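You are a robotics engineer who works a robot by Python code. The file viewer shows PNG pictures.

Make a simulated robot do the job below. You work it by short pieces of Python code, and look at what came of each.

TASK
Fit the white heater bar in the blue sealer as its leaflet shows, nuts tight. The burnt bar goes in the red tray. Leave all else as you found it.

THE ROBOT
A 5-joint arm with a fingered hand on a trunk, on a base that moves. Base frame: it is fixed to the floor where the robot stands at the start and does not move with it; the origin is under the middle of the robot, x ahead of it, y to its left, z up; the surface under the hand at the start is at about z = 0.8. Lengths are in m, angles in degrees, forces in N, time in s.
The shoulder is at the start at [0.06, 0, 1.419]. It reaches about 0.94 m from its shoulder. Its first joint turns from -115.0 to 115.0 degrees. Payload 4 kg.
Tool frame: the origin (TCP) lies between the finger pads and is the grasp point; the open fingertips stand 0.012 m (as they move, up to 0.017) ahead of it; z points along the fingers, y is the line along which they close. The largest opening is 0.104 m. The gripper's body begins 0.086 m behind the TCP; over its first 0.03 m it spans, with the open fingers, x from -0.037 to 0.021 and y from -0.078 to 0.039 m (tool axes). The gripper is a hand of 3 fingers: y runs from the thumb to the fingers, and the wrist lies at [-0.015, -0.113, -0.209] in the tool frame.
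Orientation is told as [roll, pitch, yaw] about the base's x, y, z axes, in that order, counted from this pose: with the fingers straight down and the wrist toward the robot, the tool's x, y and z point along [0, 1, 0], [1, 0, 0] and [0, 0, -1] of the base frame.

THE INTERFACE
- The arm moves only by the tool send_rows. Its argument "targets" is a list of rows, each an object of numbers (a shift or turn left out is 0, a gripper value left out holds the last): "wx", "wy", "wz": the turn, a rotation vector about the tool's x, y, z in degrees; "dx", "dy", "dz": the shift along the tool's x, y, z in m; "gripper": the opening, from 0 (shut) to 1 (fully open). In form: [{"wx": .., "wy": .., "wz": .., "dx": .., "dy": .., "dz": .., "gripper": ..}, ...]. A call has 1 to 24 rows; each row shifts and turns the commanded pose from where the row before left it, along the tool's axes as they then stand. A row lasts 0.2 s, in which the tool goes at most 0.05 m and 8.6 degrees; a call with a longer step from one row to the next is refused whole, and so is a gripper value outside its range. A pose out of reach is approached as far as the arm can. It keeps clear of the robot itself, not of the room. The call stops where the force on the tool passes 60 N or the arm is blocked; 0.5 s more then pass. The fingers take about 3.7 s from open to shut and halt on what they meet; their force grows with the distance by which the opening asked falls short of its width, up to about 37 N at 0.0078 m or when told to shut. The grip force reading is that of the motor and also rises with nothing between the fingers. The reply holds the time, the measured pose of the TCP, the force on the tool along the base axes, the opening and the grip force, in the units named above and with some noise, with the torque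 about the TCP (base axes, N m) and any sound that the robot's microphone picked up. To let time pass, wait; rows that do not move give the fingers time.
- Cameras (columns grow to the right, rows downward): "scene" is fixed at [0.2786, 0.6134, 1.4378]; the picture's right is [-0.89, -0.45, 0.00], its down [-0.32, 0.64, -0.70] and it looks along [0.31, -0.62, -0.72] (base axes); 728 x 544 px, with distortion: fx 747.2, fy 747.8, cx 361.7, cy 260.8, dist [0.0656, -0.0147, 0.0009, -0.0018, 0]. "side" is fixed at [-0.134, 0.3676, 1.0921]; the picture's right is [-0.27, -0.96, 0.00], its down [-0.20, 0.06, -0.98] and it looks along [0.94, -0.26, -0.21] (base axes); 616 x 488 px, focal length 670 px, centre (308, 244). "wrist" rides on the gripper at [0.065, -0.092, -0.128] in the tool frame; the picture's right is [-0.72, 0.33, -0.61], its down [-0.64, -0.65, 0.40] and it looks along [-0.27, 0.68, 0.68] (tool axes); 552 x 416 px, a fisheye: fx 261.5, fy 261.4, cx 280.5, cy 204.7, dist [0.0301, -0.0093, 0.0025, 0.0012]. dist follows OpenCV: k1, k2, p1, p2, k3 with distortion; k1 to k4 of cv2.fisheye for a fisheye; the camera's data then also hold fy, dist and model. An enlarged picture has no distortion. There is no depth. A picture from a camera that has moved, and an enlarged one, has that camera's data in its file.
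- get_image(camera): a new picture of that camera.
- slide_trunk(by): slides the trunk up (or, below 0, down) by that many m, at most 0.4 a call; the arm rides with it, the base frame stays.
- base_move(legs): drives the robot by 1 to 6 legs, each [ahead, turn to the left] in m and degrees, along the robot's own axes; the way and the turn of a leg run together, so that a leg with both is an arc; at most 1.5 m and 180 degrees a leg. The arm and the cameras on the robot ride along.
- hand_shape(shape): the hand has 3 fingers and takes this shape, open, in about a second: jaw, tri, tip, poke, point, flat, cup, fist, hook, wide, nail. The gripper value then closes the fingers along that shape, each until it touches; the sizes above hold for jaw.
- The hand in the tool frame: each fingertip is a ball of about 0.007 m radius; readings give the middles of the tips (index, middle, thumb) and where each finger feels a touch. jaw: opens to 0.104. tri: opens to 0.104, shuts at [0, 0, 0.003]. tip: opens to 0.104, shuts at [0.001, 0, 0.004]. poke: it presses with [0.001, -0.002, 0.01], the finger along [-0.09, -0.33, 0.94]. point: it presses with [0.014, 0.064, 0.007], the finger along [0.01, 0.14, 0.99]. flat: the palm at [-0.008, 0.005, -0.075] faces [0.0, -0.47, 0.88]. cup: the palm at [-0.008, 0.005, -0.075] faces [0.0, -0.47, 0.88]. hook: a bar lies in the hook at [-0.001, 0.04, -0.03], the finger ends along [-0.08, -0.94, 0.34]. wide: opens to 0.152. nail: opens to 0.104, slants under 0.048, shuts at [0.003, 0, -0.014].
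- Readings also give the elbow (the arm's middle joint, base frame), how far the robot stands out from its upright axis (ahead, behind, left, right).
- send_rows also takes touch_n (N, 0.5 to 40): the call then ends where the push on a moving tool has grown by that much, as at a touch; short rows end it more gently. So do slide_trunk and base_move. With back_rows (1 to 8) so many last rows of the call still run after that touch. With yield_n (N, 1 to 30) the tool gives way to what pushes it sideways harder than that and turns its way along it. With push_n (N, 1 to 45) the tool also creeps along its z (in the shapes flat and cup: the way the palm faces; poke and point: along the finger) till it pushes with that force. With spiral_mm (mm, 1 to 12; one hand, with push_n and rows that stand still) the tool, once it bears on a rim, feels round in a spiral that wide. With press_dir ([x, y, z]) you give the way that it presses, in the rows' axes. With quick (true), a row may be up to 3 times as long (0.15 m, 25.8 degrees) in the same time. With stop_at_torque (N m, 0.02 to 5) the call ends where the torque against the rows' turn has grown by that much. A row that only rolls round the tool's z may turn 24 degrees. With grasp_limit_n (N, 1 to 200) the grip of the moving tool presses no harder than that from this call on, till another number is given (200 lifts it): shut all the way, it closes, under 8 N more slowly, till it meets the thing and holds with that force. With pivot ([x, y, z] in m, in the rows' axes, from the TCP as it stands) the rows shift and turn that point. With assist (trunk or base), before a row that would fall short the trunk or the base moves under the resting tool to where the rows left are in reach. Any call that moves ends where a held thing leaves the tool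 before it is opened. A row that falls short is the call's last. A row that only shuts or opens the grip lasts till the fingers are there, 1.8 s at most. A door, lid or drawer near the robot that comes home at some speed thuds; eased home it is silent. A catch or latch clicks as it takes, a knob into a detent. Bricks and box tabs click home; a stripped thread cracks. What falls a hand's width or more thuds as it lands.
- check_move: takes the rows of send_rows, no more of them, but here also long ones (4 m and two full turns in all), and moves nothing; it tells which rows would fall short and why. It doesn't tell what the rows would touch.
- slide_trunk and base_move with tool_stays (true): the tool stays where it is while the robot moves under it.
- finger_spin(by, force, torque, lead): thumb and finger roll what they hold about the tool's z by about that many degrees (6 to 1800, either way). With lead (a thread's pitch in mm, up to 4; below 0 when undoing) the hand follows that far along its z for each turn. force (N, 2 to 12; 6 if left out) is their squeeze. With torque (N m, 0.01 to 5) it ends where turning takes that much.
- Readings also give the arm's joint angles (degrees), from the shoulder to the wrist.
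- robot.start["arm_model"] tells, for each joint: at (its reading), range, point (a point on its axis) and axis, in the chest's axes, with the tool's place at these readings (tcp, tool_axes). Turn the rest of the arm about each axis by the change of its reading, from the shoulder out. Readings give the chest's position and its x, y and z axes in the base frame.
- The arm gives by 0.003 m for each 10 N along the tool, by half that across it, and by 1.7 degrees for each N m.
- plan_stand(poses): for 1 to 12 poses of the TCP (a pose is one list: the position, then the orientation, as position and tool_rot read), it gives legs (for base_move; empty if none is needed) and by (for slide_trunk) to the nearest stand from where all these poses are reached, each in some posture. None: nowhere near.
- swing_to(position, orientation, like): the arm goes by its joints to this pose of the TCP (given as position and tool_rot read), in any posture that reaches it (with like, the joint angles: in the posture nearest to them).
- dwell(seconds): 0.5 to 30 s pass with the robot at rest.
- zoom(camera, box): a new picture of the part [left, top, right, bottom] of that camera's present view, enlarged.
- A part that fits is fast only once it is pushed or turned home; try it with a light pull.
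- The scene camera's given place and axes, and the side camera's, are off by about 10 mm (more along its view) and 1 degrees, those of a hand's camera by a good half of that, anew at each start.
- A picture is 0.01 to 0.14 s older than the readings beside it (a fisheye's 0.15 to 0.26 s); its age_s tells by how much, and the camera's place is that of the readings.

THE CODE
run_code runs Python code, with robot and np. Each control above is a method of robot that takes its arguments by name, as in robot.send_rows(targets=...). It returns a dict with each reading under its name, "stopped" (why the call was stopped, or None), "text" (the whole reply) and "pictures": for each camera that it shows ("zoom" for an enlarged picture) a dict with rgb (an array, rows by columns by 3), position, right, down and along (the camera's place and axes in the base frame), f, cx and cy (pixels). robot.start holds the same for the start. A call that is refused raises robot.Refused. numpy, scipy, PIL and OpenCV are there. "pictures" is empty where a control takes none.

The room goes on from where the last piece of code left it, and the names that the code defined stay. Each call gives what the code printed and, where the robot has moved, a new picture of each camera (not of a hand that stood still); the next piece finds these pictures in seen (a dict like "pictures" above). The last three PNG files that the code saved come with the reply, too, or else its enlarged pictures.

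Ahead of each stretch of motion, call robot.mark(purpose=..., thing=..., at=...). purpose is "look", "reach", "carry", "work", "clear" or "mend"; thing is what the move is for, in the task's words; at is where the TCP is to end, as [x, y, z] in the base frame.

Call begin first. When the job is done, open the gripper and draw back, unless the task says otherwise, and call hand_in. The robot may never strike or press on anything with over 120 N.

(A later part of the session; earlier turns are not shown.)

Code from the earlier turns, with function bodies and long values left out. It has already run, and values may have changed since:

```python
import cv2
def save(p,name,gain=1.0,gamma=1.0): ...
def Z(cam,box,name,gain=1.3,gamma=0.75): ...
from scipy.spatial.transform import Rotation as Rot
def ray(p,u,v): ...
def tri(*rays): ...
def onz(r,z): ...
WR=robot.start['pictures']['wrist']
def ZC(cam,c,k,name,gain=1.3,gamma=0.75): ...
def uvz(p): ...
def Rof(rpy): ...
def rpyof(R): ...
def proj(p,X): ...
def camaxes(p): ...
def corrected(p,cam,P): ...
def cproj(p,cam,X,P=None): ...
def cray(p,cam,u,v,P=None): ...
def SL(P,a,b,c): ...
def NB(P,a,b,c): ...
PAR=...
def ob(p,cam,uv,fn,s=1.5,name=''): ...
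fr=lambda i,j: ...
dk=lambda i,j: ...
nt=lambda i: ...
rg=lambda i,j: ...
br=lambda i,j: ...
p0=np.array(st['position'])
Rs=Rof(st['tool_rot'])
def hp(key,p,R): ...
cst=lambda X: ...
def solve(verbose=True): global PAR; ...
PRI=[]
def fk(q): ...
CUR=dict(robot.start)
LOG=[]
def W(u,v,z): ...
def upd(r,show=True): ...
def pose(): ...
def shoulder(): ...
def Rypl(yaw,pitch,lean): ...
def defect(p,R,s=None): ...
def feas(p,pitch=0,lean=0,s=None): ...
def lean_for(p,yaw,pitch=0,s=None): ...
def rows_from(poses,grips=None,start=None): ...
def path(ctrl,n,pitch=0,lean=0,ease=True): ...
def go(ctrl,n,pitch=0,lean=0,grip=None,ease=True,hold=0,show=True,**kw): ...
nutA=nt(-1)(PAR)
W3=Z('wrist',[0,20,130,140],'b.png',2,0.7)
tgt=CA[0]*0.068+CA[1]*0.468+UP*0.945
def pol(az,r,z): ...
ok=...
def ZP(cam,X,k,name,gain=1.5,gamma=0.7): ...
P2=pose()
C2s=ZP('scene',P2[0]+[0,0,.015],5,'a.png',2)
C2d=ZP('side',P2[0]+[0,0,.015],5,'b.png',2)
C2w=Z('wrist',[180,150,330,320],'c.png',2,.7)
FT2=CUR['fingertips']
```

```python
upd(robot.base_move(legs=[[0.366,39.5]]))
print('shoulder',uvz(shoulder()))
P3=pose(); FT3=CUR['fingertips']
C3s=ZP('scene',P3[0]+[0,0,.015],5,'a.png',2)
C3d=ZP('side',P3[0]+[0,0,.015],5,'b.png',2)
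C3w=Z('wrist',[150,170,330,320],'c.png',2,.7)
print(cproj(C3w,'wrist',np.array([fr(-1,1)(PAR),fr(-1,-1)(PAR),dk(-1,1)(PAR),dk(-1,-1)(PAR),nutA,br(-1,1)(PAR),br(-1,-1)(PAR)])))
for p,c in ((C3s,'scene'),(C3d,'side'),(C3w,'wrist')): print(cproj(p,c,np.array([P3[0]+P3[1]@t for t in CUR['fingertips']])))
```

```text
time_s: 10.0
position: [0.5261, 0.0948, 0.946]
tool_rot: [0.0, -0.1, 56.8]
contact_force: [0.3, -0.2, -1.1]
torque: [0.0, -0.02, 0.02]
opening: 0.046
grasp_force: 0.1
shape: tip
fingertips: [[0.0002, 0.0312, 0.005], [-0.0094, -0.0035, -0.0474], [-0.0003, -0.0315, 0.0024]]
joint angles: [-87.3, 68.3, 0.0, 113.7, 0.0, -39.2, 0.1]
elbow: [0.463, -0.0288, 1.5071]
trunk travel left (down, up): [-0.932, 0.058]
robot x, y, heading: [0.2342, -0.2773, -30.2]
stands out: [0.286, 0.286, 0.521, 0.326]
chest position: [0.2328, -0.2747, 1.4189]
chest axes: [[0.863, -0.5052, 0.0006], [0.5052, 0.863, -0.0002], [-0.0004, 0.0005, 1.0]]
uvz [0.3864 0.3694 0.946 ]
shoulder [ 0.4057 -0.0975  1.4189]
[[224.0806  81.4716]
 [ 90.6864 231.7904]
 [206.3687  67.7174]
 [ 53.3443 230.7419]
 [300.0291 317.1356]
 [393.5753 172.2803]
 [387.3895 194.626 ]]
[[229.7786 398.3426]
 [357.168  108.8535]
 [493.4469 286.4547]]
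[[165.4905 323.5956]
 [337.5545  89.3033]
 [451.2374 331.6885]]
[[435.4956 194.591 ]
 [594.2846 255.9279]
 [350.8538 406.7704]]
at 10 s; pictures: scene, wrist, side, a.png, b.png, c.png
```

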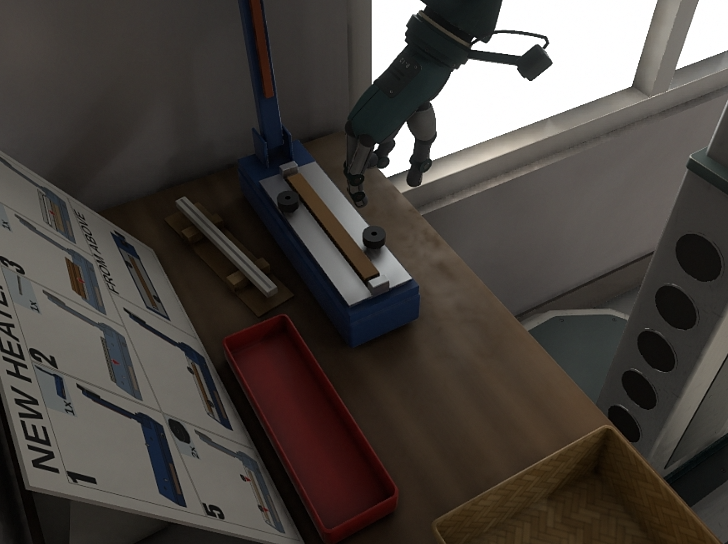

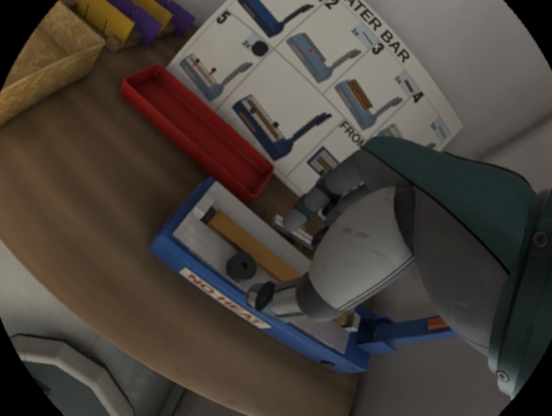

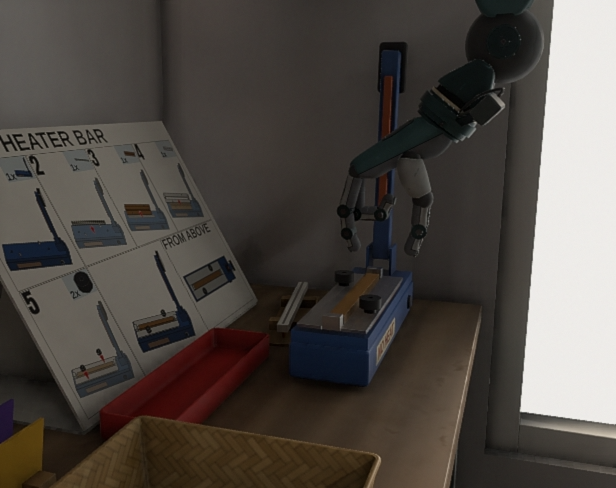

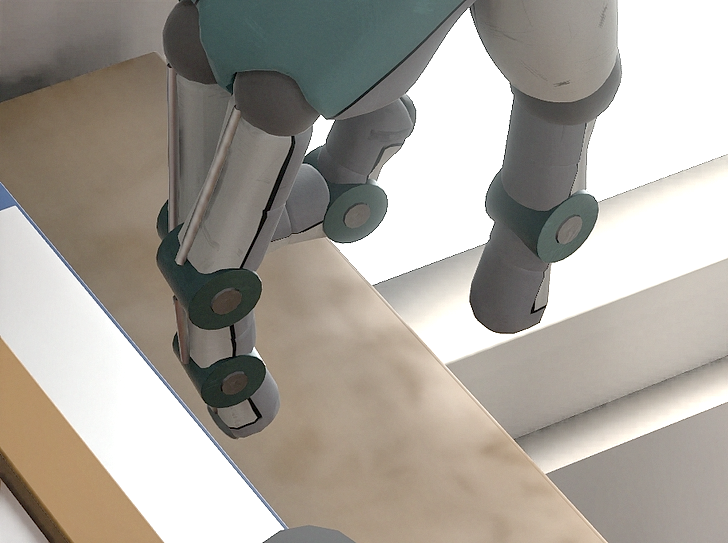

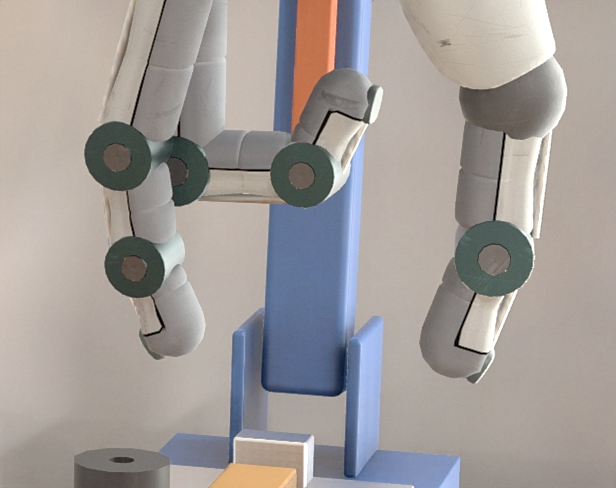

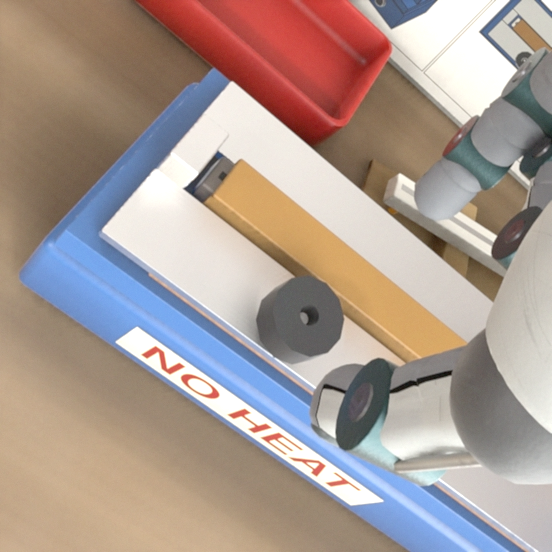

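```python
def addpose(name):
    PAR[name]=np.zeros(6); PRI.append(lambda P,n=name:P[n]/np.array([.0004]*3+[.0015]*3))
def hpp(key,pp,name): return lambda P:pp[0]+P[name][:3]+Rot.from_rotvec(P[name][3:]).as_matrix()@pp[1]@(P[key] if isinstance(key,str) else np.array(key))
def viaw(fn,pp,name): return lambda P:pp[0]+Rot.from_rotvec(P[name][3:]).as_matrix().T@(fn(P)-pp[0]-P[name][:3])
addpose('e2');addpose('e3')
feat={'t_iP':[(159,214),(139,121),(227,302),(117,157)],'t_iD':[(176,302),(160,240),(234,384),(133,267)],'t_mD':[(364,202),(314,163),(356,216),(301,175)],'t_tD':[(583,315),(425,276),(569,229),(494,259)]}
for k,l in feat.items():
    X,_=tri(cray(C3s,'scene',*l[2]),cray(C3d,'side',*l[3])); PAR[k]=P3[1].T@(X-P3[0])
    X2,_2=tri(cray(C2s,'scene',*l[0]),cray(C2d,'side',*l[1])); print(k,PAR[k],_,P2[1].T@(X2-P2[0]),_2)
    for p,c,uv,pp,n in zip((C2s,C2d,C3s,C3d),('scene','side')*2,l,(P2,P2,P3,P3),('e2','e2','e3','e3')): ob(p,c,uv,hpp(k,pp,n),1.2,k)
ob(C2w,'wrist',(310,451),lambda P:P2[0]+P2[1]@P['t_tD'],1.5,'tDw'); ob(C3w,'wrist',(360,403),lambda P:P3[0]+P3[1]@P['t_tD'],1.5,'tDw')
ob(C2w,'wrist',(480,263),lambda P:P2[0]+P2[1]@P['t_mD'],1.5,'mDw'); ob(C3w,'wrist',(513,230),lambda P:P3[0]+P3[1]@P['t_mD'],1.5,'mDw')
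PAR['t_i']=np.array(FT2[0]);PAR['t_t']=np.array(FT2[2])
PRI.append(lambda P:np.r_[P['t_i']-FT2[0],P['t_t']-FT2[2]]/0.0007)
for k,l in {'t_i':[(217,331),(213,309),(246,402),(175,327)],'t_t':[(530,361),(420,369),(508,296),(455,344)]}.items():
    for p,c,uv,pp,n in zip((C2s,C2d,C3s,C3d),('scene','side')*2,l,(P2,P2,P3,P3),('e2','e2','e3','e3')): ob(p,c,uv,hpp(k,pp,n),3,k)
ob(C3w,'wrist',(440,195),lambda P:P3[0]+P3[1]@P['t_i'],2,'tiw')
for uv,fn in [((156,71),fr(-1,1)),((178,287),fr(-1,-1)),((126,65),dk(-1,1)),((148,305),dk(-1,-1)),((370,243),nt(-1)),((227,146),rg(-1,1)),((232,194),rg(-1,-1)),((290,42),br(-1,1)),((299,67),br(-1,-1))]: ob(C2w,'wrist',uv,viaw(fn,P2,'e2'),1.5,'C2w')
for uv,fn in [((231,81),fr(-1,1)),((101,231),fr(-1,-1)),((214,68),dk(-1,1)),((309,316),nt(-1)),((242,159),rg(-1,1)),((212,194),rg(-1,-1)),((398,174),br(-1,1)),((392,195),br(-1,-1))]: ob(C3w,'wrist',uv,viaw(fn,P3,'e3'),1.5,'C3w')
solve()
print(uvz(nt(-1)(PAR)),uvz(nt(1)(PAR)))
for l in LOG:
    p,R=fk(l['joint angles']); CA=np.array(l['chest axes']); print(np.array(l['chest position'])+CA.T@p-l['position'],rpyof(CA.T@R)-l['tool_rot'])
```

```text
t_iP [ 0.0146  0.0394 -0.0338] [0.0, 0.0] [ 0.0123  0.0389 -0.035 ] [0.0, 0.0]
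t_iD [ 0.0112  0.0362 -0.0094] [0.1, 0.1] [ 0.009   0.0353 -0.0104] [0.0, 0.0]
t_mD [ 0.0001  0.0022 -0.0298] [0.1, 0.1] [-0.0017  0.0012 -0.0309] [0.1, 0.1]
t_tD [ 0.011  -0.0415 -0.0163] [0.1, 0.1] [ 0.0092 -0.0422 -0.0176] [0.0, 0.0]
scene [-0.002   0.0066 -0.0115  0.0013  0.0157  0.0013] +- [0.0025 0.0019 0.002  0.0025 0.0033 0.002 ]
side [-0.0021 -0.004  -0.006   0.003  -0.0085  0.0075] +- [0.0012 0.0009 0.0019 0.0013 0.0019 0.0018]
wrist [ 0.0002  0.0025  0.0032 -0.0058  0.0084  0.0017] +- [0.0005 0.0005 0.0006 0.0021 0.0022 0.0019]
sealer [ 0.5956  0.0981  0.8586 -0.5821] +- [0.0007 0.0006 0.0005 0.002 ]
fr [0.1137 0.0378 0.0056] +- [0.0004 0.0001 0.0002]
deck [-0.1213  0.1718  0.0417] +- [0.0004 0.0008 0.0002]
nut [0.0501 0.0279 0.0229] +- [0.0003 0.0002 0.0002]
ridge [0.0948 0.0089 0.0124] +- [0.0004 0.0001 0.0002]
bar [ 0.7155  0.1441  0.8276 -0.4001] +- [0.0011 0.0008 0.0007 0.0027]
bard [0.1    0.0068] +- [0.0005 0.0002]
o_mP [-0.002   0.0635 -0.0418] +- [0.0007 0.0005 0.0006]
o_mD [-0.0027  0.0657 -0.0132] +- [0.0007 0.0005 0.0006]
o_iP [ 0.0168  0.0439 -0.0369] +- [0.0007 0.0005 0.0006]
o_iD [ 0.0146  0.0527 -0.0129] +- [0.0007 0.0005 0.0006]
o_tD [ 0.0101 -0.0529 -0.0196] +- [0.0006 0.0004 0.0006]
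e2 [-0.0005  0.0001  0.0004  0.0013  0.0011  0.0003] +- [0.0003 0.0003 0.0003 0.0015 0.0014 0.0014]
e3 [ 0.0001 -0.0002 -0.0008 -0.0002 -0.0033 -0.0003] +- [0.0003 0.0003 0.0004 0.0014 0.0021 0.0014]
t_iP [ 0.0119  0.0422 -0.0351] +- [0.0005 0.0004 0.0005]
t_iD [ 0.0083  0.0388 -0.0102] +- [0.0005 0.0004 0.0005]
t_mD [-0.0028  0.0044 -0.031 ] +- [0.0004 0.0004 0.0005]
t_tD [ 0.008  -0.0397 -0.0176] +- [0.0004 0.0003 0.0005]
t_i [-0.0004  0.0312  0.0044] +- [0.0005 0.0004 0.0005]
t_t [-0.0002 -0.0313  0.003 ] +- [0.0005 0.0004 0.0005]
res tDw [310. 451.] [-5.8471  0.1426]
res mDw [480. 263.] [-4.2611 -0.9407]
res mDw [513. 230.] [4.4695 0.5655]
cost 40.4837636412873 106 -33.35244021334652 -22.925460117062723
[0.3925 0.3825 0.8815] [0.4926 0.4386 0.8815]
[-0.0008  0.0005  0.0005] [ 0.0997  0.0672 -0.1273]
[-0.0021  0.0005 -0.0009] [-0.0111 -0.0371 -0.0475]
[-0.0013 -0.0003 -0.0003] [0.0278 0.1073 0.0092]
[ 0.0013  0.0006 -0.0008] [ 0.0261 -0.0984  0.0686]
at 10 s; pictures: none, as the robot has not moved
```

```python
for pic,l in ((WR,LOG[0]),(W3,LOG[1]),(C2w,LOG[2]),(C3w,LOG[3])):
    R=Rof(l['tool_rot']); p,Rk=fk(l['joint angles']); CA=np.array(l['chest axes']); pk=np.array(l['chest position'])+CA.T@p
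    print(R.T@(pic['position']-l['position']),(CA.T@Rk).T@(pic['position']-pk),(camaxes(pic)@R).ravel())
for i in range(3): print(robot.get_image(camera='wrist')['pictures']['wrist']['position'])
print(robot.check_move(targets=[{'dz':0.0}])['text'])
print([pose()[0]+pose()[1]@t for t in CUR['fingertips']])
```

```text
[ 0.0658 -0.093  -0.1282] [ 0.0648 -0.0932 -0.1275] [-0.7216  0.3259 -0.6107 -0.6381 -0.6552  0.4044 -0.2684  0.6815  0.6808]
[ 0.0643 -0.0949 -0.1288] [ 0.065  -0.0927 -0.1287] [-0.7195  0.3257 -0.6134 -0.6402 -0.6535  0.4039 -0.2693  0.6833  0.6787]
[ 0.0641 -0.092  -0.1275] [ 0.0641 -0.0909 -0.1275] [-0.7192  0.3259 -0.6137 -0.6405 -0.6533  0.4038 -0.2693  0.6834  0.6786]
[ 0.0651 -0.0926 -0.127 ] [ 0.066  -0.0935 -0.1279] [-0.7193  0.3265 -0.6131 -0.6409 -0.6523  0.4048 -0.2678  0.6841  0.6785]
[0.4208 0.0528 1.0728]
[0.4208 0.0528 1.0728]
[0.4208 0.0528 1.0728]
every row is in reach
fingertips at the last pose, as now bent (base frame): [[0.544, 0.12, 0.941], [0.532, 0.086, 0.992], [0.51, 0.068, 0.942]]
[array([0.543 , 0.121 , 0.9411]), array([0.532 , 0.0867, 0.9934]), array([0.5091, 0.0683, 0.9435])]
at 10 s; pictures: scene, wrist, side
```

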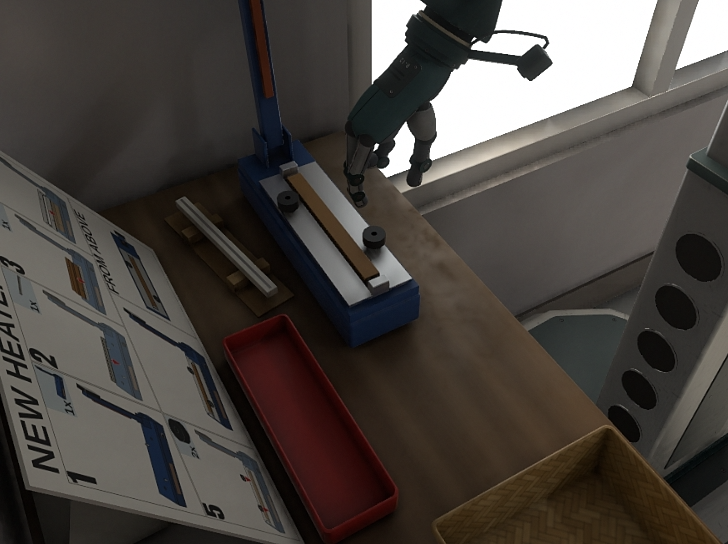

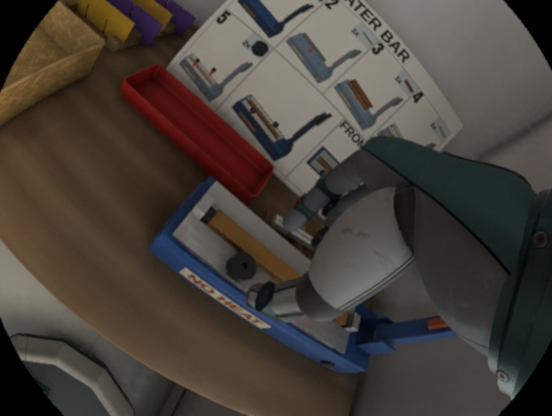

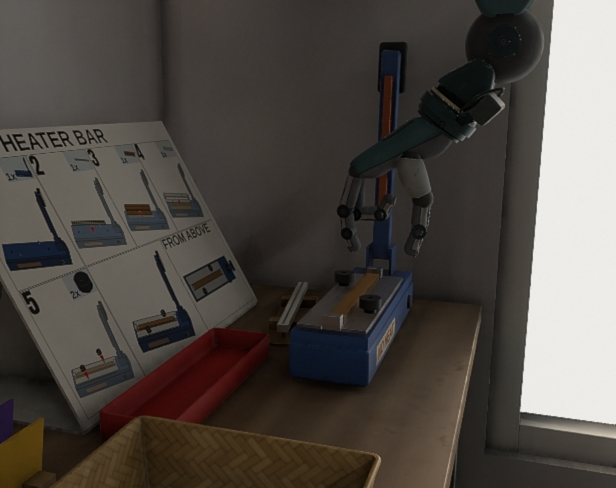

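```python
CT=np.array([0.0650,-0.0925,-0.1279])
M=np.mean([camaxes(pic)@Rof(l['tool_rot']) for pic,l in ((WR,LOG[0]),(W3,LOG[1]),(C2w,LOG[2]),(C3w,LOG[3]))],0); u_,s_,vt=np.linalg.svd(M); CR=u_@vt
def wpose(pic=None):
    pic=pic or robot.get_image(camera='wrist')['pictures']['wrist']
    u_,s_,vt=np.linalg.svd(camaxes(pic)); R=(u_@vt).T@CR
    return np.array(pic['position'])-R@CT,R
old=[(a.copy(),b.copy()) for a,b in (P2,P3,(p0,Rs))]
for pp,pic in ((P2,C2w),(P3,C3w),((p0,Rs),WR)):
    a,b=wpose(pic); pp[0][:]=a; pp[1][:]=b
solve()
print(uvz(nt(-1)(PAR)),uvz(nt(1)(PAR)))
print(P3[1].T@(nt(-1)(PAR)-P3[0]))
```

```text
scene [-0.0027  0.0056 -0.0111  0.0026  0.0147  0.0006] +- [0.0024 0.0018 0.0019 0.0025 0.0032 0.002 ]
side [-0.002  -0.0039 -0.0059  0.0029 -0.0086  0.0062] +- [0.0012 0.0008 0.0018 0.0013 0.002  0.0018]
wrist [ 0.0001  0.0028  0.0032 -0.0064  0.0077  0.0008] +- [0.0005 0.0005 0.0006 0.0021 0.0021 0.0018]
sealer [ 0.5953  0.0981  0.8586 -0.5829] +- [0.0007 0.0006 0.0005 0.0021]
fr [0.1135 0.0377 0.0055] +- [0.0004 0.0001 0.0002]
deck [-0.1213  0.1714  0.0417] +- [0.0004 0.0008 0.0002]
nut [0.05   0.0279 0.0229] +- [0.0003 0.0002 0.0002]
ridge [0.0946 0.0089 0.0124] +- [0.0004 0.0001 0.0002]
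bar [ 0.7151  0.1441  0.8277 -0.4008] +- [0.0011 0.0009 0.0007 0.0028]
bard [0.0997 0.0068] +- [0.0005 0.0002]
o_mP [-0.0031  0.0642 -0.0418] +- [0.0007 0.0005 0.0006]
o_mD [-0.0038  0.0665 -0.0132] +- [0.0007 0.0005 0.0006]
o_iP [ 0.0157  0.0446 -0.0368] +- [0.0007 0.0005 0.0006]
o_iD [ 0.0134  0.0535 -0.0128] +- [0.0007 0.0005 0.0006]
o_tD [ 0.0091 -0.0522 -0.0193] +- [0.0006 0.0004 0.0006]
e2 [-0.0008  0.0004  0.0002  0.0002 -0.0001 -0.0004] +- [0.0004 0.0003 0.0003 0.0013 0.0013 0.0014]
e3 [ 0.0003 -0.0003 -0.0004 -0.0001 -0.001   0.0001] +- [0.0004 0.0004 0.0003 0.0013 0.0014 0.0014]
t_iP [ 0.012   0.0419 -0.0354] +- [0.0005 0.0004 0.0005]
t_iD [ 0.0084  0.0385 -0.0105] +- [0.0005 0.0004 0.0005]
t_mD [-0.0026  0.0041 -0.0313] +- [0.0004 0.0004 0.0005]
t_tD [ 0.0081 -0.04   -0.0178] +- [0.0004 0.0003 0.0005]
t_i [-0.0004  0.031   0.0041] +- [0.0005 0.0004 0.0005]
t_t [-0.     -0.0315  0.0028] +- [0.0005 0.0004 0.0005]
cost 24.280503641101593 106 -33.39931180430669 -22.96274176663353
[0.3923 0.3824 0.8815] [0.4923 0.4384 0.8815]
[-0.0063  0.0126  0.0637]
at 10 s; pictures: none, as the robot has not moved
```

```python
pose=wpose
nutA=nt(-1)(PAR); nutB=nt(1)(PAR)
tA=nutA+[0,0,0.0022]
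robot.mark(purpose='reach',thing='near nut',at=tA.tolist())
go([tA+[0,0,0.04],tA],6,grip=0.35)
print(pose()[0]-tA)
a=ZP('scene',nutA,6,'a.png',1.6); b=ZP('side',nutA,6,'b.png',2); c=ZP('wrist',nutA,4,'c.png',2)
```

```text
time_s: 11.6
position: [0.5396, 0.1013, 0.885]
tool_rot: [0.1, -0.1, 56.4]
contact_force: [0.1, -0.2, -0.3]
torque: [0.02, 0.05, -0.03]
opening: 0.037
grasp_force: 0.0
shape: tip
fingertips: [[0.0001, 0.0244, 0.0032], [-0.0094, -0.0035, -0.0474], [0.0, -0.0253, 0.0035]]
joint angles: [-86.5, 78.7, 0.0, 103.1, 0.0, -38.8, -0.1]
elbow: [0.4731, -0.0224, 1.4486]
joints allow a turn about the tool's z of: [0.0, 0.0]
trunk travel left (down, up): [-0.932, 0.058]
robot x, y, heading: [0.2341, -0.2772, -30.2]
stands out: [0.286, 0.286, 0.531, 0.326]
chest position: [0.2326, -0.2753, 1.4188]
chest axes: [[0.8631, -0.505, 0.0], [0.505, 0.8631, -0.0002], [0.0001, 0.0002, 1.0]]
uvz [0.3941 0.3823 0.885 ]
[ 0.0017 -0.0004  0.0012]
at 12 s; pictures: scene, wrist, side, a.png, b.png, c.png
```

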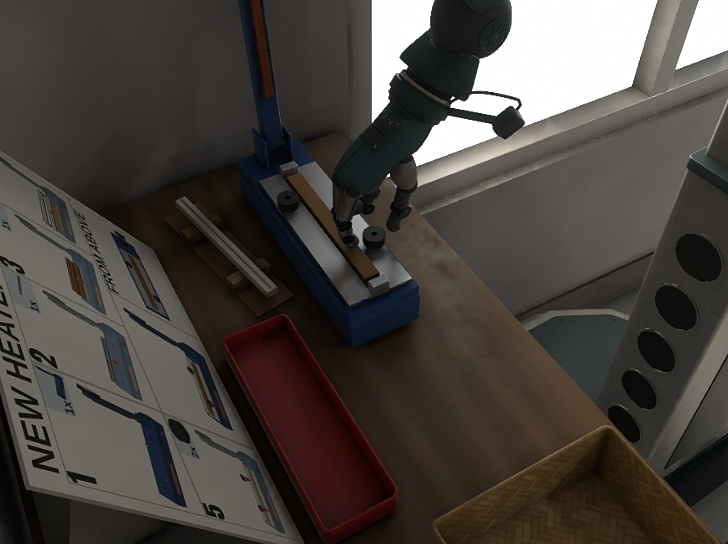

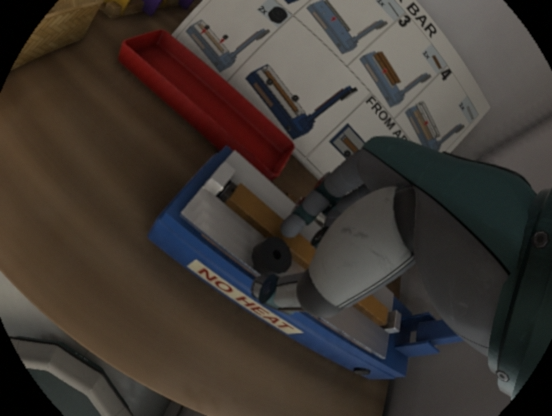

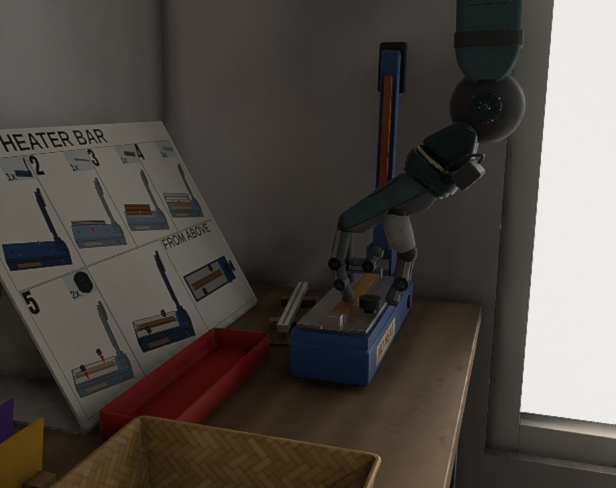

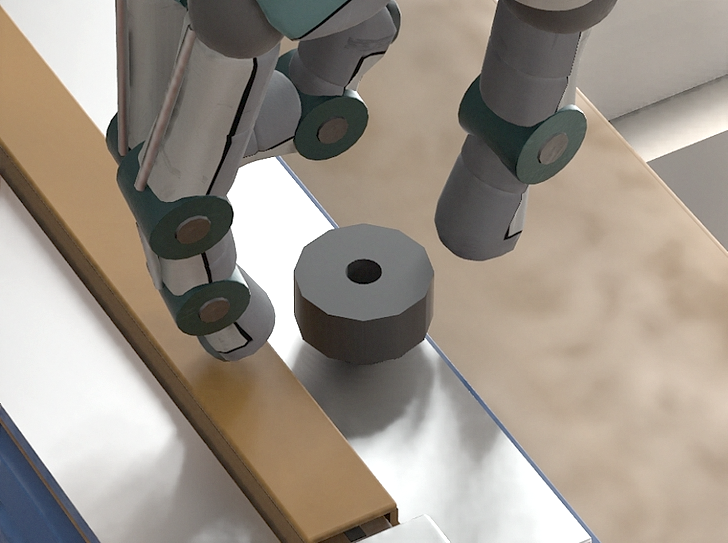

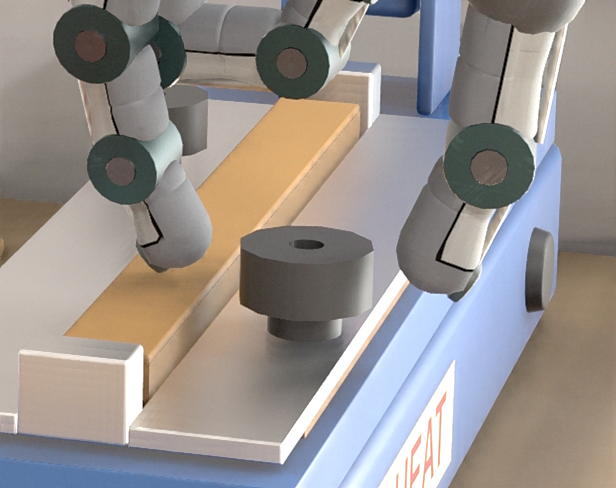

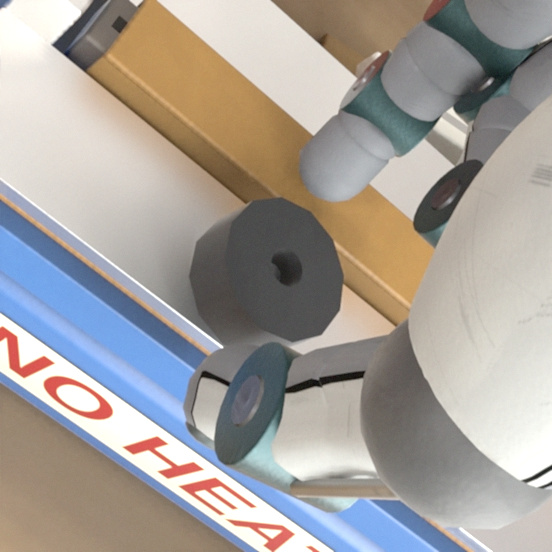

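```python
def toS(X,P=None):
    x,y,z,t=(P or PAR)['sealer']; d=np.array(X)-[x,y,z]
    return 1000*np.array([d[0]*np.cos(t)+d[1]*np.sin(t),-d[0]*np.sin(t)+d[1]*np.cos(t),d[2]])
def T2(a,uv1,b,uv2,c=None,uv3=None):
    rs=[cray(a,'scene',*uv1),cray(b,'side',*uv2)]+([cray(c,'wrist',*uv3)] if c else [])
    X,e=tri(*rs); return X,e
for n,uv1,uv2 in [('index',(241,317),(178,237)),('thumb',(476,221),(434,257)),('nut',(364,271),(307,244)),('mD',(332,130),(291,63))]:
    X,e=T2(a,uv1,b,uv2); p,R=pose(); print(n,toS(X),e,R.T@(X-p))
print(P3[0],LOG[3]['position'],pose()[0],tA)
print(toS(onz(cray(c,'wrist',287,268),nutA[2])))
```

```text
index [-48.5416  -3.0382  21.5758] [0.4, 0.4] [0.0002 0.0243 0.0048]
thumb [-48.6715 -52.1745  22.4676] [0.4, 0.4] [ 0.0002 -0.0248  0.0037]
nut [-49.8375 -27.9942  22.7163] [0.0, 0.0] [ 0.0014 -0.0007  0.0035]
mD [-46.5783 -23.2943  56.6151] [0.0, 0.0] [-0.0019  0.0042 -0.0303]
[0.526  0.095  0.9452] [0.5261, 0.0948, 0.946] [0.5399 0.1019 0.8849] [0.5382 0.1023 0.8837]
[-48.0899 -27.1198  22.8652]
at 12 s; pictures: none, as the robot has not moved
```

```python
def SA():
    t=PAR['sealer'][3]; return np.array([[np.cos(t),np.sin(t),0],[-np.sin(t),np.cos(t),0],[0,0,1]])
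def dS(a,b,c): return SA().T@np.array([a,b,c])/1000
def pS(a,b,c): return SL(PAR,a/1000,b/1000,c/1000)
def brief(r):
    upd(r,False)
    skip=('elbow','trunk travel','robot x','stands out','chest','joints allow')
    print('\n'.join(l for l in r['text'].split('\n') if not l.startswith(skip)))
    p,R=pose(); print('TCP in sealer mm',toS(p),'rpy',rpyof(R),'uvz',uvz(p)); return r
def shift(ds,grip=None,**kw):
    p,R=pose(); rows=[]
    for d in ds:
        e=R.T@np.array(d,float); row={'dx':float(e[0]),'dy':float(e[1]),'dz':float(e[2])}
        if grip is not None: row['gripper']=grip
        rows.append(row)
    return brief(robot.send_rows(targets=rows,**kw))
shift([dS(-1.3,-0.3,-1.5)],grip=0.29)
robot.mark(purpose='work',thing='near nut',at=pose()[0].tolist())
brief(robot.finger_spin(by=-360,force=8,lead=-1.0))
a=ZP('scene',nutA,6,'a.png',1.6); b=ZP('side',nutA,6,'b.png',2); c=ZP('wrist',nutA,4,'c.png',2)
```

```text
time_s: 12.3
position: [0.5375, 0.1018, 0.882]
tool_rot: [0.1, -0.2, 56.4]
contact_force: [-0.3, -1.4, 2.4]
torque: [0.01, -0.02, -0.02]
opening: 0.0289
grasp_force: 0.0
shape: tip
fingertips: [[0.0003, 0.0185, 0.0023], [-0.0087, -0.0032, -0.0475], [-0.0004, -0.0202, 0.0015]]
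touch: [[0.0033, 0.0183, 0.01], -, -]
joint angles: [-86.6, 79.0, 0.0, 102.9, 0.0, -39.1, 0.0]
TCP in sealer mm [-49.7605 -28.8566  24.9681] rpy [ 0.003  -0.1686 56.2891] uvz [0.3926 0.3814 0.8836]
time_s: 14.1
position: [0.5384, 0.1019, 0.8821]
tool_rot: [0.1, -0.1, 56.4]
contact_force: [-1.5, -0.7, 0.3]
mean force: [-1.42, -0.85, 0.22]
torque: [-0.04, 0.0, -0.01]
opening: 0.0225
grasp_force: 3.9
shape: tip
fingertips: [[-0.0003, 0.0186, 0.0039], [-0.009, -0.0039, -0.0547], [0.0003, -0.0181, 0.0036]]
touch: [[-0.0005, 0.0149, 0.0046], -, [-0.0008, -0.0124, 0.0032]]
joint angles: [-86.7, 78.9, 0.0, 103.0, 0.0, -39.0, 0.1]
fingers rolled: 0.0
strokes: 0
stopped: the wrist has no room to roll
TCP in sealer mm [-51.9096 -29.0155  24.6666] rpy [ 0.0751 -0.1564 56.3345] uvz [0.3904 0.3813 0.8833]
at 14 s; pictures: scene, wrist, side, a.png, b.png, c.png
```

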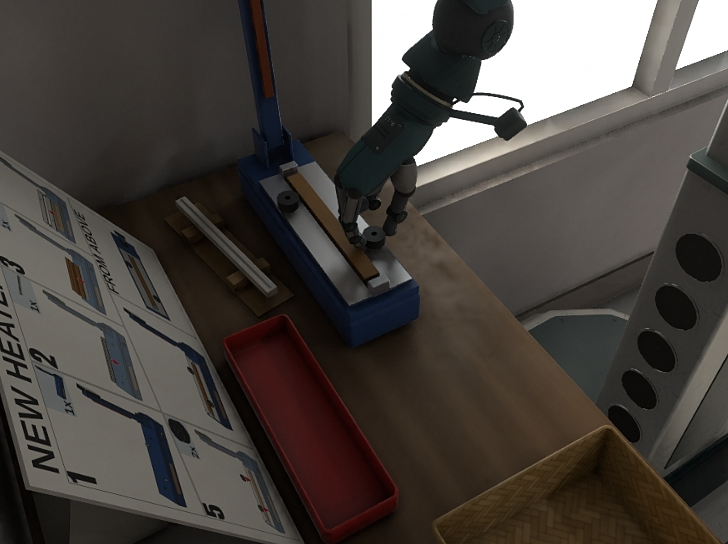

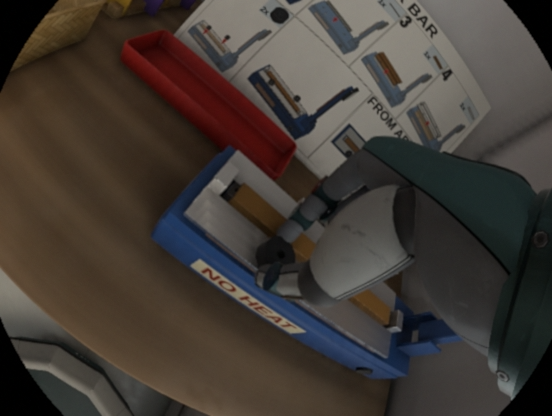

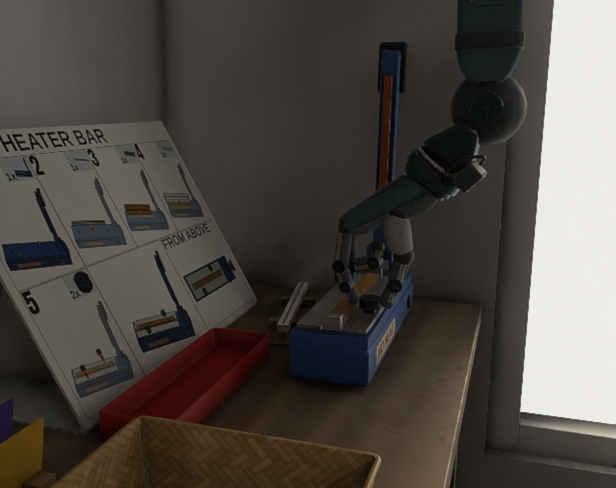

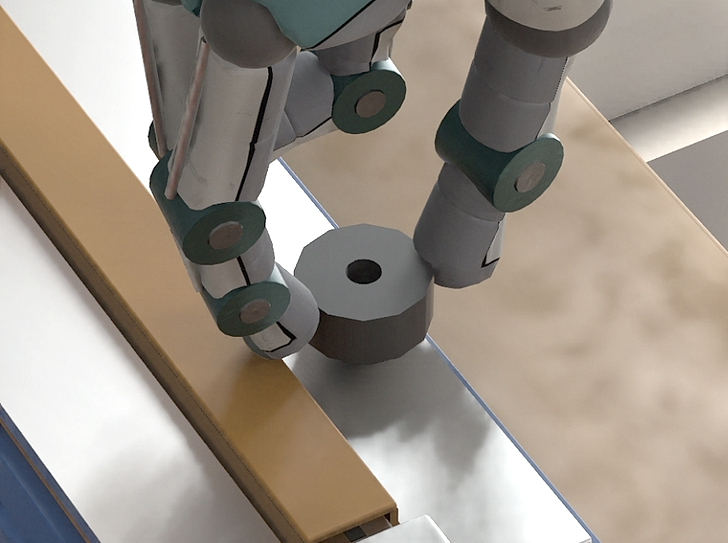

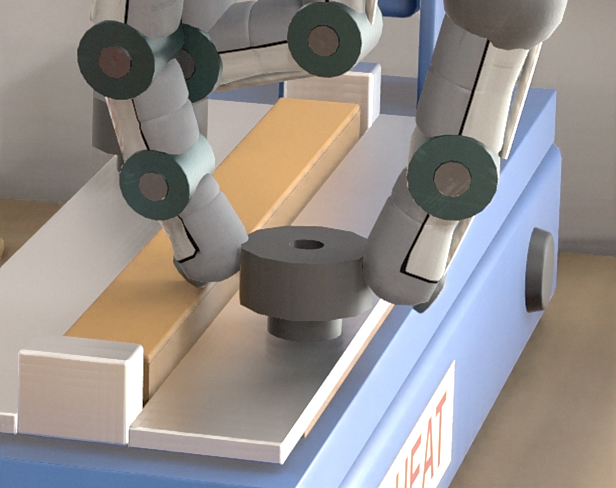

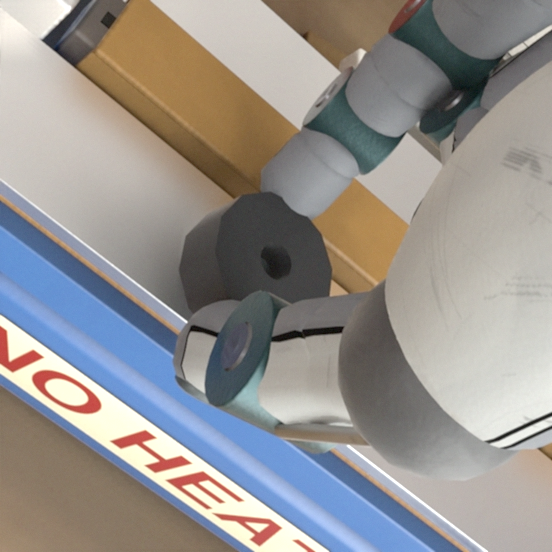

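```python
brief(robot.finger_spin(by=-100,force=10))
a=ZP('scene',nutA,6,'a.png',1.6); b=ZP('side',nutA,6,'b.png',2); c=ZP('wrist',nutA,4,'c.png',2)
```

```text
time_s: 23.0
position: [0.5378, 0.1003, 0.8833]
tool_rot: [0.1, -0.1, 56.4]
contact_force: [-0.2, -0.4, -0.1]
torque: [0.01, 0.02, -0.02]
opening: 0.0327
grasp_force: 0.1
shape: tip
fingertips: [[-0.0001, 0.0234, 0.0028], [-0.0092, -0.0026, -0.0475], [0.0013, -0.0213, 0.0035]]
joint angles: [-86.6, 78.9, 0.0, 103.1, 0.0, -39.1, 0.0]
fingers rolled: -102.0
strokes: 4
TCP in sealer mm [-50.1087 -29.5087  24.7746] rpy [-0.0523 -0.1338 56.4412] uvz [0.3922 0.3808 0.8834]
at 23 s; pictures: scene, wrist, side, a.png, b.png, c.png
```

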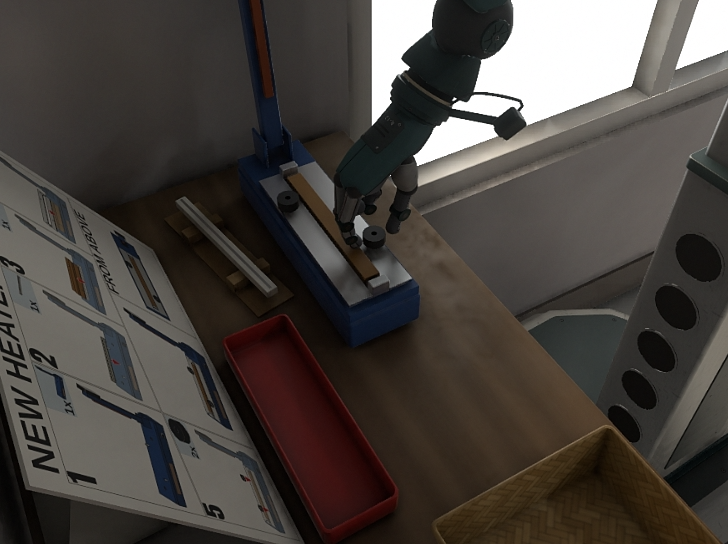

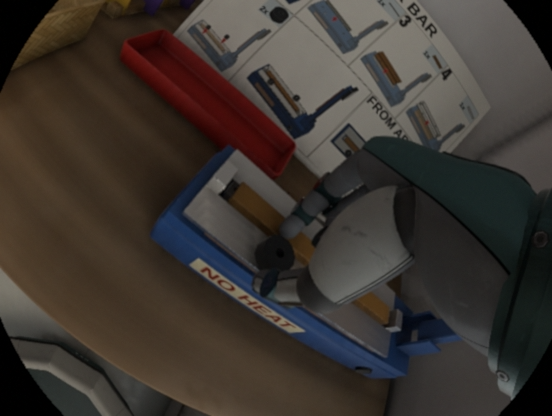

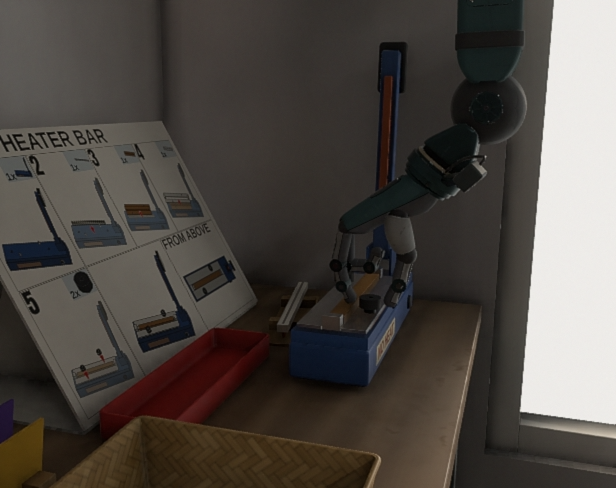

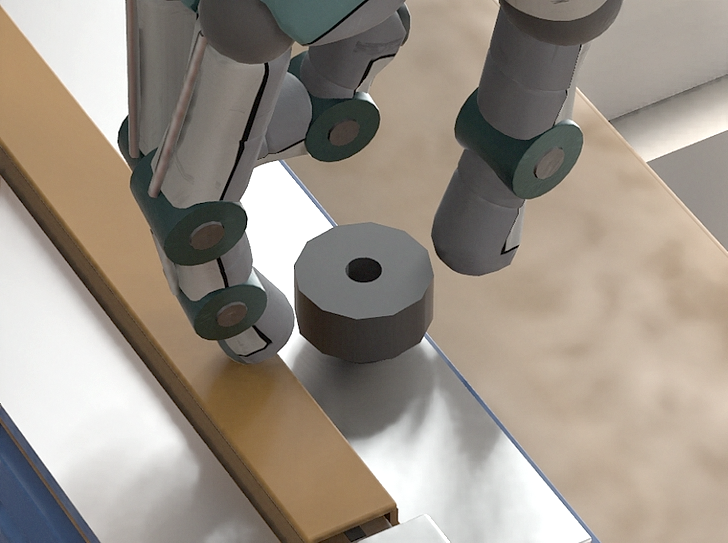

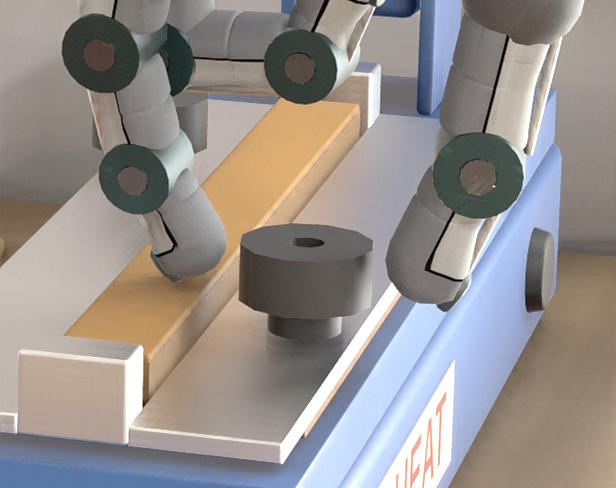

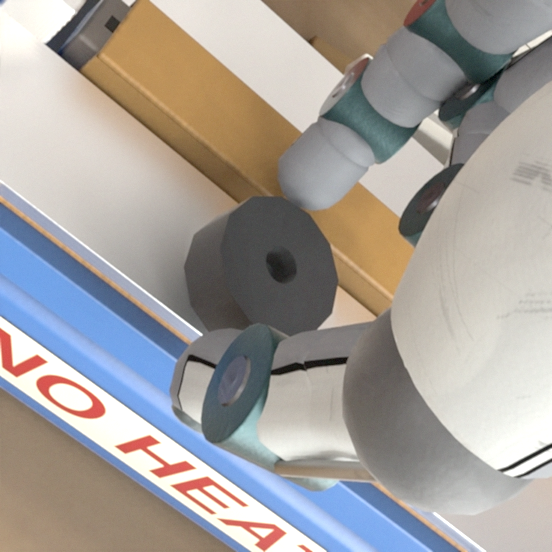

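```python
r=brief(robot.finger_spin(by=-720,force=6,lead=-1.25))
if r.get('strokes',0)==0: brief(robot.finger_spin(by=-360,force=6))
a=ZP('scene',nutA,6,'a.png',1.6); b=ZP('side',nutA,6,'b.png',2); c=ZP('wrist',nutA,4,'c.png',2)
```

```text
time_s: 24.8
position: [0.5377, 0.1011, 0.8833]
tool_rot: [0.1, -0.1, 56.4]
contact_force: [0.0, -0.5, 1.6]
mean force: [0.31, 0.53, 1.18]
torque: [0.02, -0.01, 0.02]
opening: 0.0196
grasp_force: 5.9
shape: tip
fingertips: [[0.0003, 0.0171, 0.004], [-0.0097, -0.0038, -0.0555], [0.0003, -0.0178, 0.0029]]
touch: [[-0.0005, 0.0133, 0.0061], -, [0.0018, -0.0121, 0.0029]]
joint angles: [-86.7, 78.8, 0.0, 103.1, 0.0, -39.1, 0.0]
fingers rolled: 0.0
strokes: 0
stopped: the wrist has no room to roll
TCP in sealer mm [-50.4866 -29.0687  25.2537] rpy [-0.0397 -0.1915 56.4698] uvz [0.3919 0.3812 0.8839]
time_s: 47.3
position: [0.5378, 0.1009, 0.8832]
tool_rot: [0.1, -0.1, 56.4]
contact_force: [-0.5, -1.0, 1.2]
torque: [-0.01, 0.0, 0.01]
opening: 0.0286
grasp_force: 0.2
shape: tip
fingertips: [[0.0016, 0.0222, 0.0042], [-0.0084, -0.0032, -0.0485], [-0.0012, -0.0231, 0.0033]]
touch: [[0.0044, 0.0233, 0.0133], -, -]
joint angles: [-86.7, 78.8, 0.0, 103.1, 0.0, -39.0, 0.0]
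fingers rolled: -358.0
strokes: 11
TCP in sealer mm [-50.3186 -29.204   25.1911] rpy [-0.0399 -0.1527 56.4519] uvz [0.392  0.3811 0.8838]
at 47 s; pictures: scene, wrist, side, a.png, b.png, c.png
```

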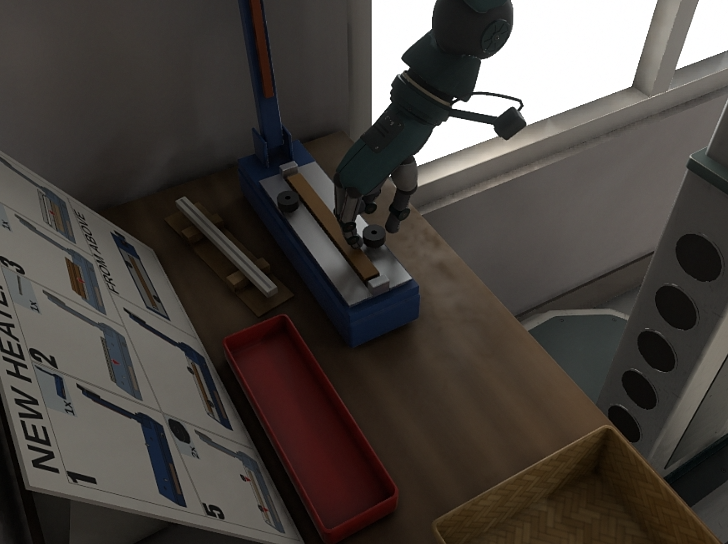

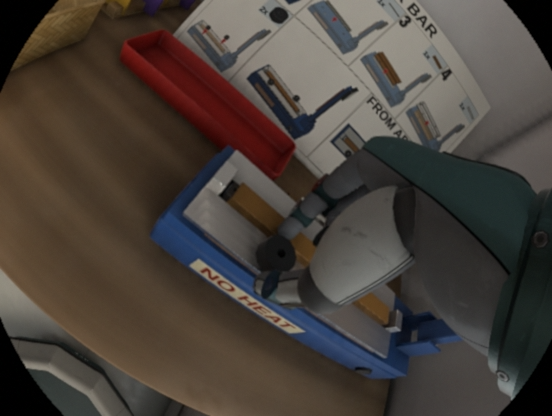

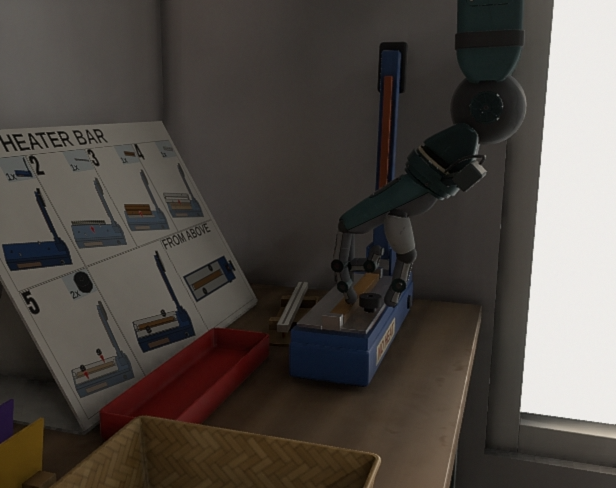

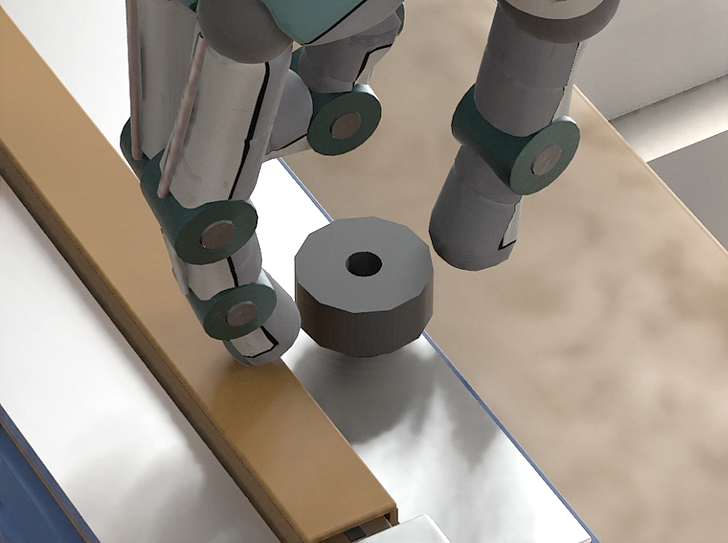

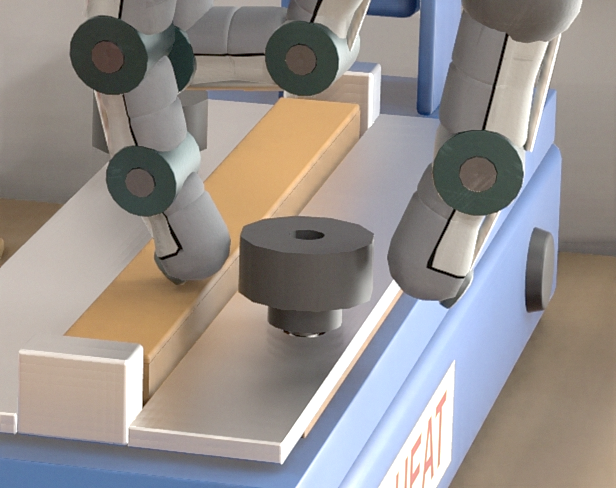

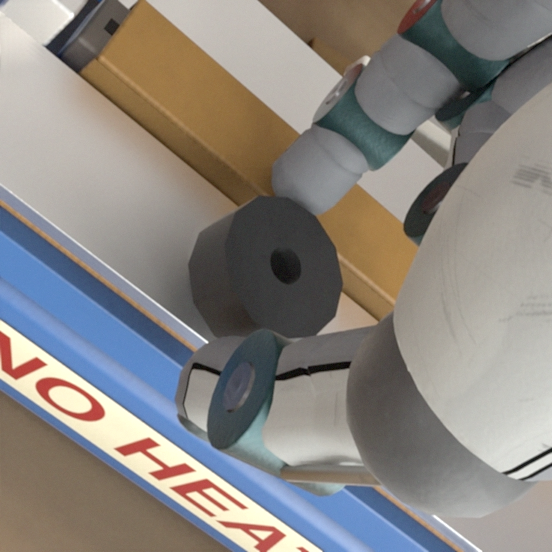

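```python
def nutheight(X,name='b.png'):
    b=ZP('side',X,6,name,2)
    g=cv2.cvtColor(b['rgb'],cv2.COLOR_RGB2GRAY).astype(np.float32)
    m=cv2.matchTemplate(g,NT,cv2.TM_CCOEFF_NORMED); _,mx,_,l=cv2.minMaxLoc(m)
    uv=(l[0]+50,l[1]+18); o,d=cray(b,'side',*uv); t=((X-o)[:2]@d[:2])/(d[:2]@d[:2])
    print('nut top',toS(o+t*d),uv,round(mx,2)); return b
NT=cv2.cvtColor(b['rgb'],cv2.COLOR_RGB2GRAY).astype(np.float32)[235-18:235+60,308-50:308+50].copy()
def spin(by,force=6,**kw):
    r=robot.finger_spin(by=by,force=force,**kw); upd(r,False)
    print({k:r[k] for k in r if k not in ('text','pictures','elbow','joint angles','trunk travel left (down, up)','robot x, y, heading','stands out','chest position','chest axes','shape','tool_rot',"joints allow a turn about the tool's z of")}); return r
nutheight(nutA)
shift([dS(0,0.8,1.5)])
spin(-380); b=nutheight(nutA)
a=ZP('scene',nutA,6,'a.png',1.6); c=ZP('wrist',nutA,6,'c.png',2.5)
```

```text
nut top [-49.9658 -28.1302  24.4944] (308, 235) 0.99
time_s: 47.9
position: [0.5367, 0.102, 0.8845]
tool_rot: [0.1, -0.1, 56.4]
contact_force: [-0.2, -0.2, -0.8]
torque: [0.02, 0.01, 0.01]
opening: 0.0293
grasp_force: 0.1
shape: tip
fingertips: [[0.0, 0.0221, 0.0039], [-0.0091, -0.0044, -0.047], [0.0005, -0.0227, 0.0033]]
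joint angles: [-86.7, 78.6, 0.0, 103.2, 0.0, -38.9, 0.0]
TCP in sealer mm [-50.0353 -28.2245  25.7414] rpy [-0.0202 -0.1975 56.3727] uvz [0.3923 0.3821 0.8843]
{'stopped': None, 'time_s': 72.5, 'position': [0.5369, 0.1022, 0.8843], 'contact_force': [0.0, -0.3, 0.3], 'mean force': [0.09, 0.26, -0.07], 'torque': [0.02, 0.01, -0.01], 'opening': 0.0328, 'grasp_force': 0.1, 'fingertips': [[0.0013, 0.0222, 0.0038], [-0.008, -0.0037, -0.0505], [-0.0009, -0.023, 0.002]], 'fingers rolled': -380.0, 'strokes': 11}
nut top [-49.9343 -28.282   25.6718] (309, 229) 0.98
at 72 s; pictures: scene, wrist, side, b.png, a.png, c.png
```

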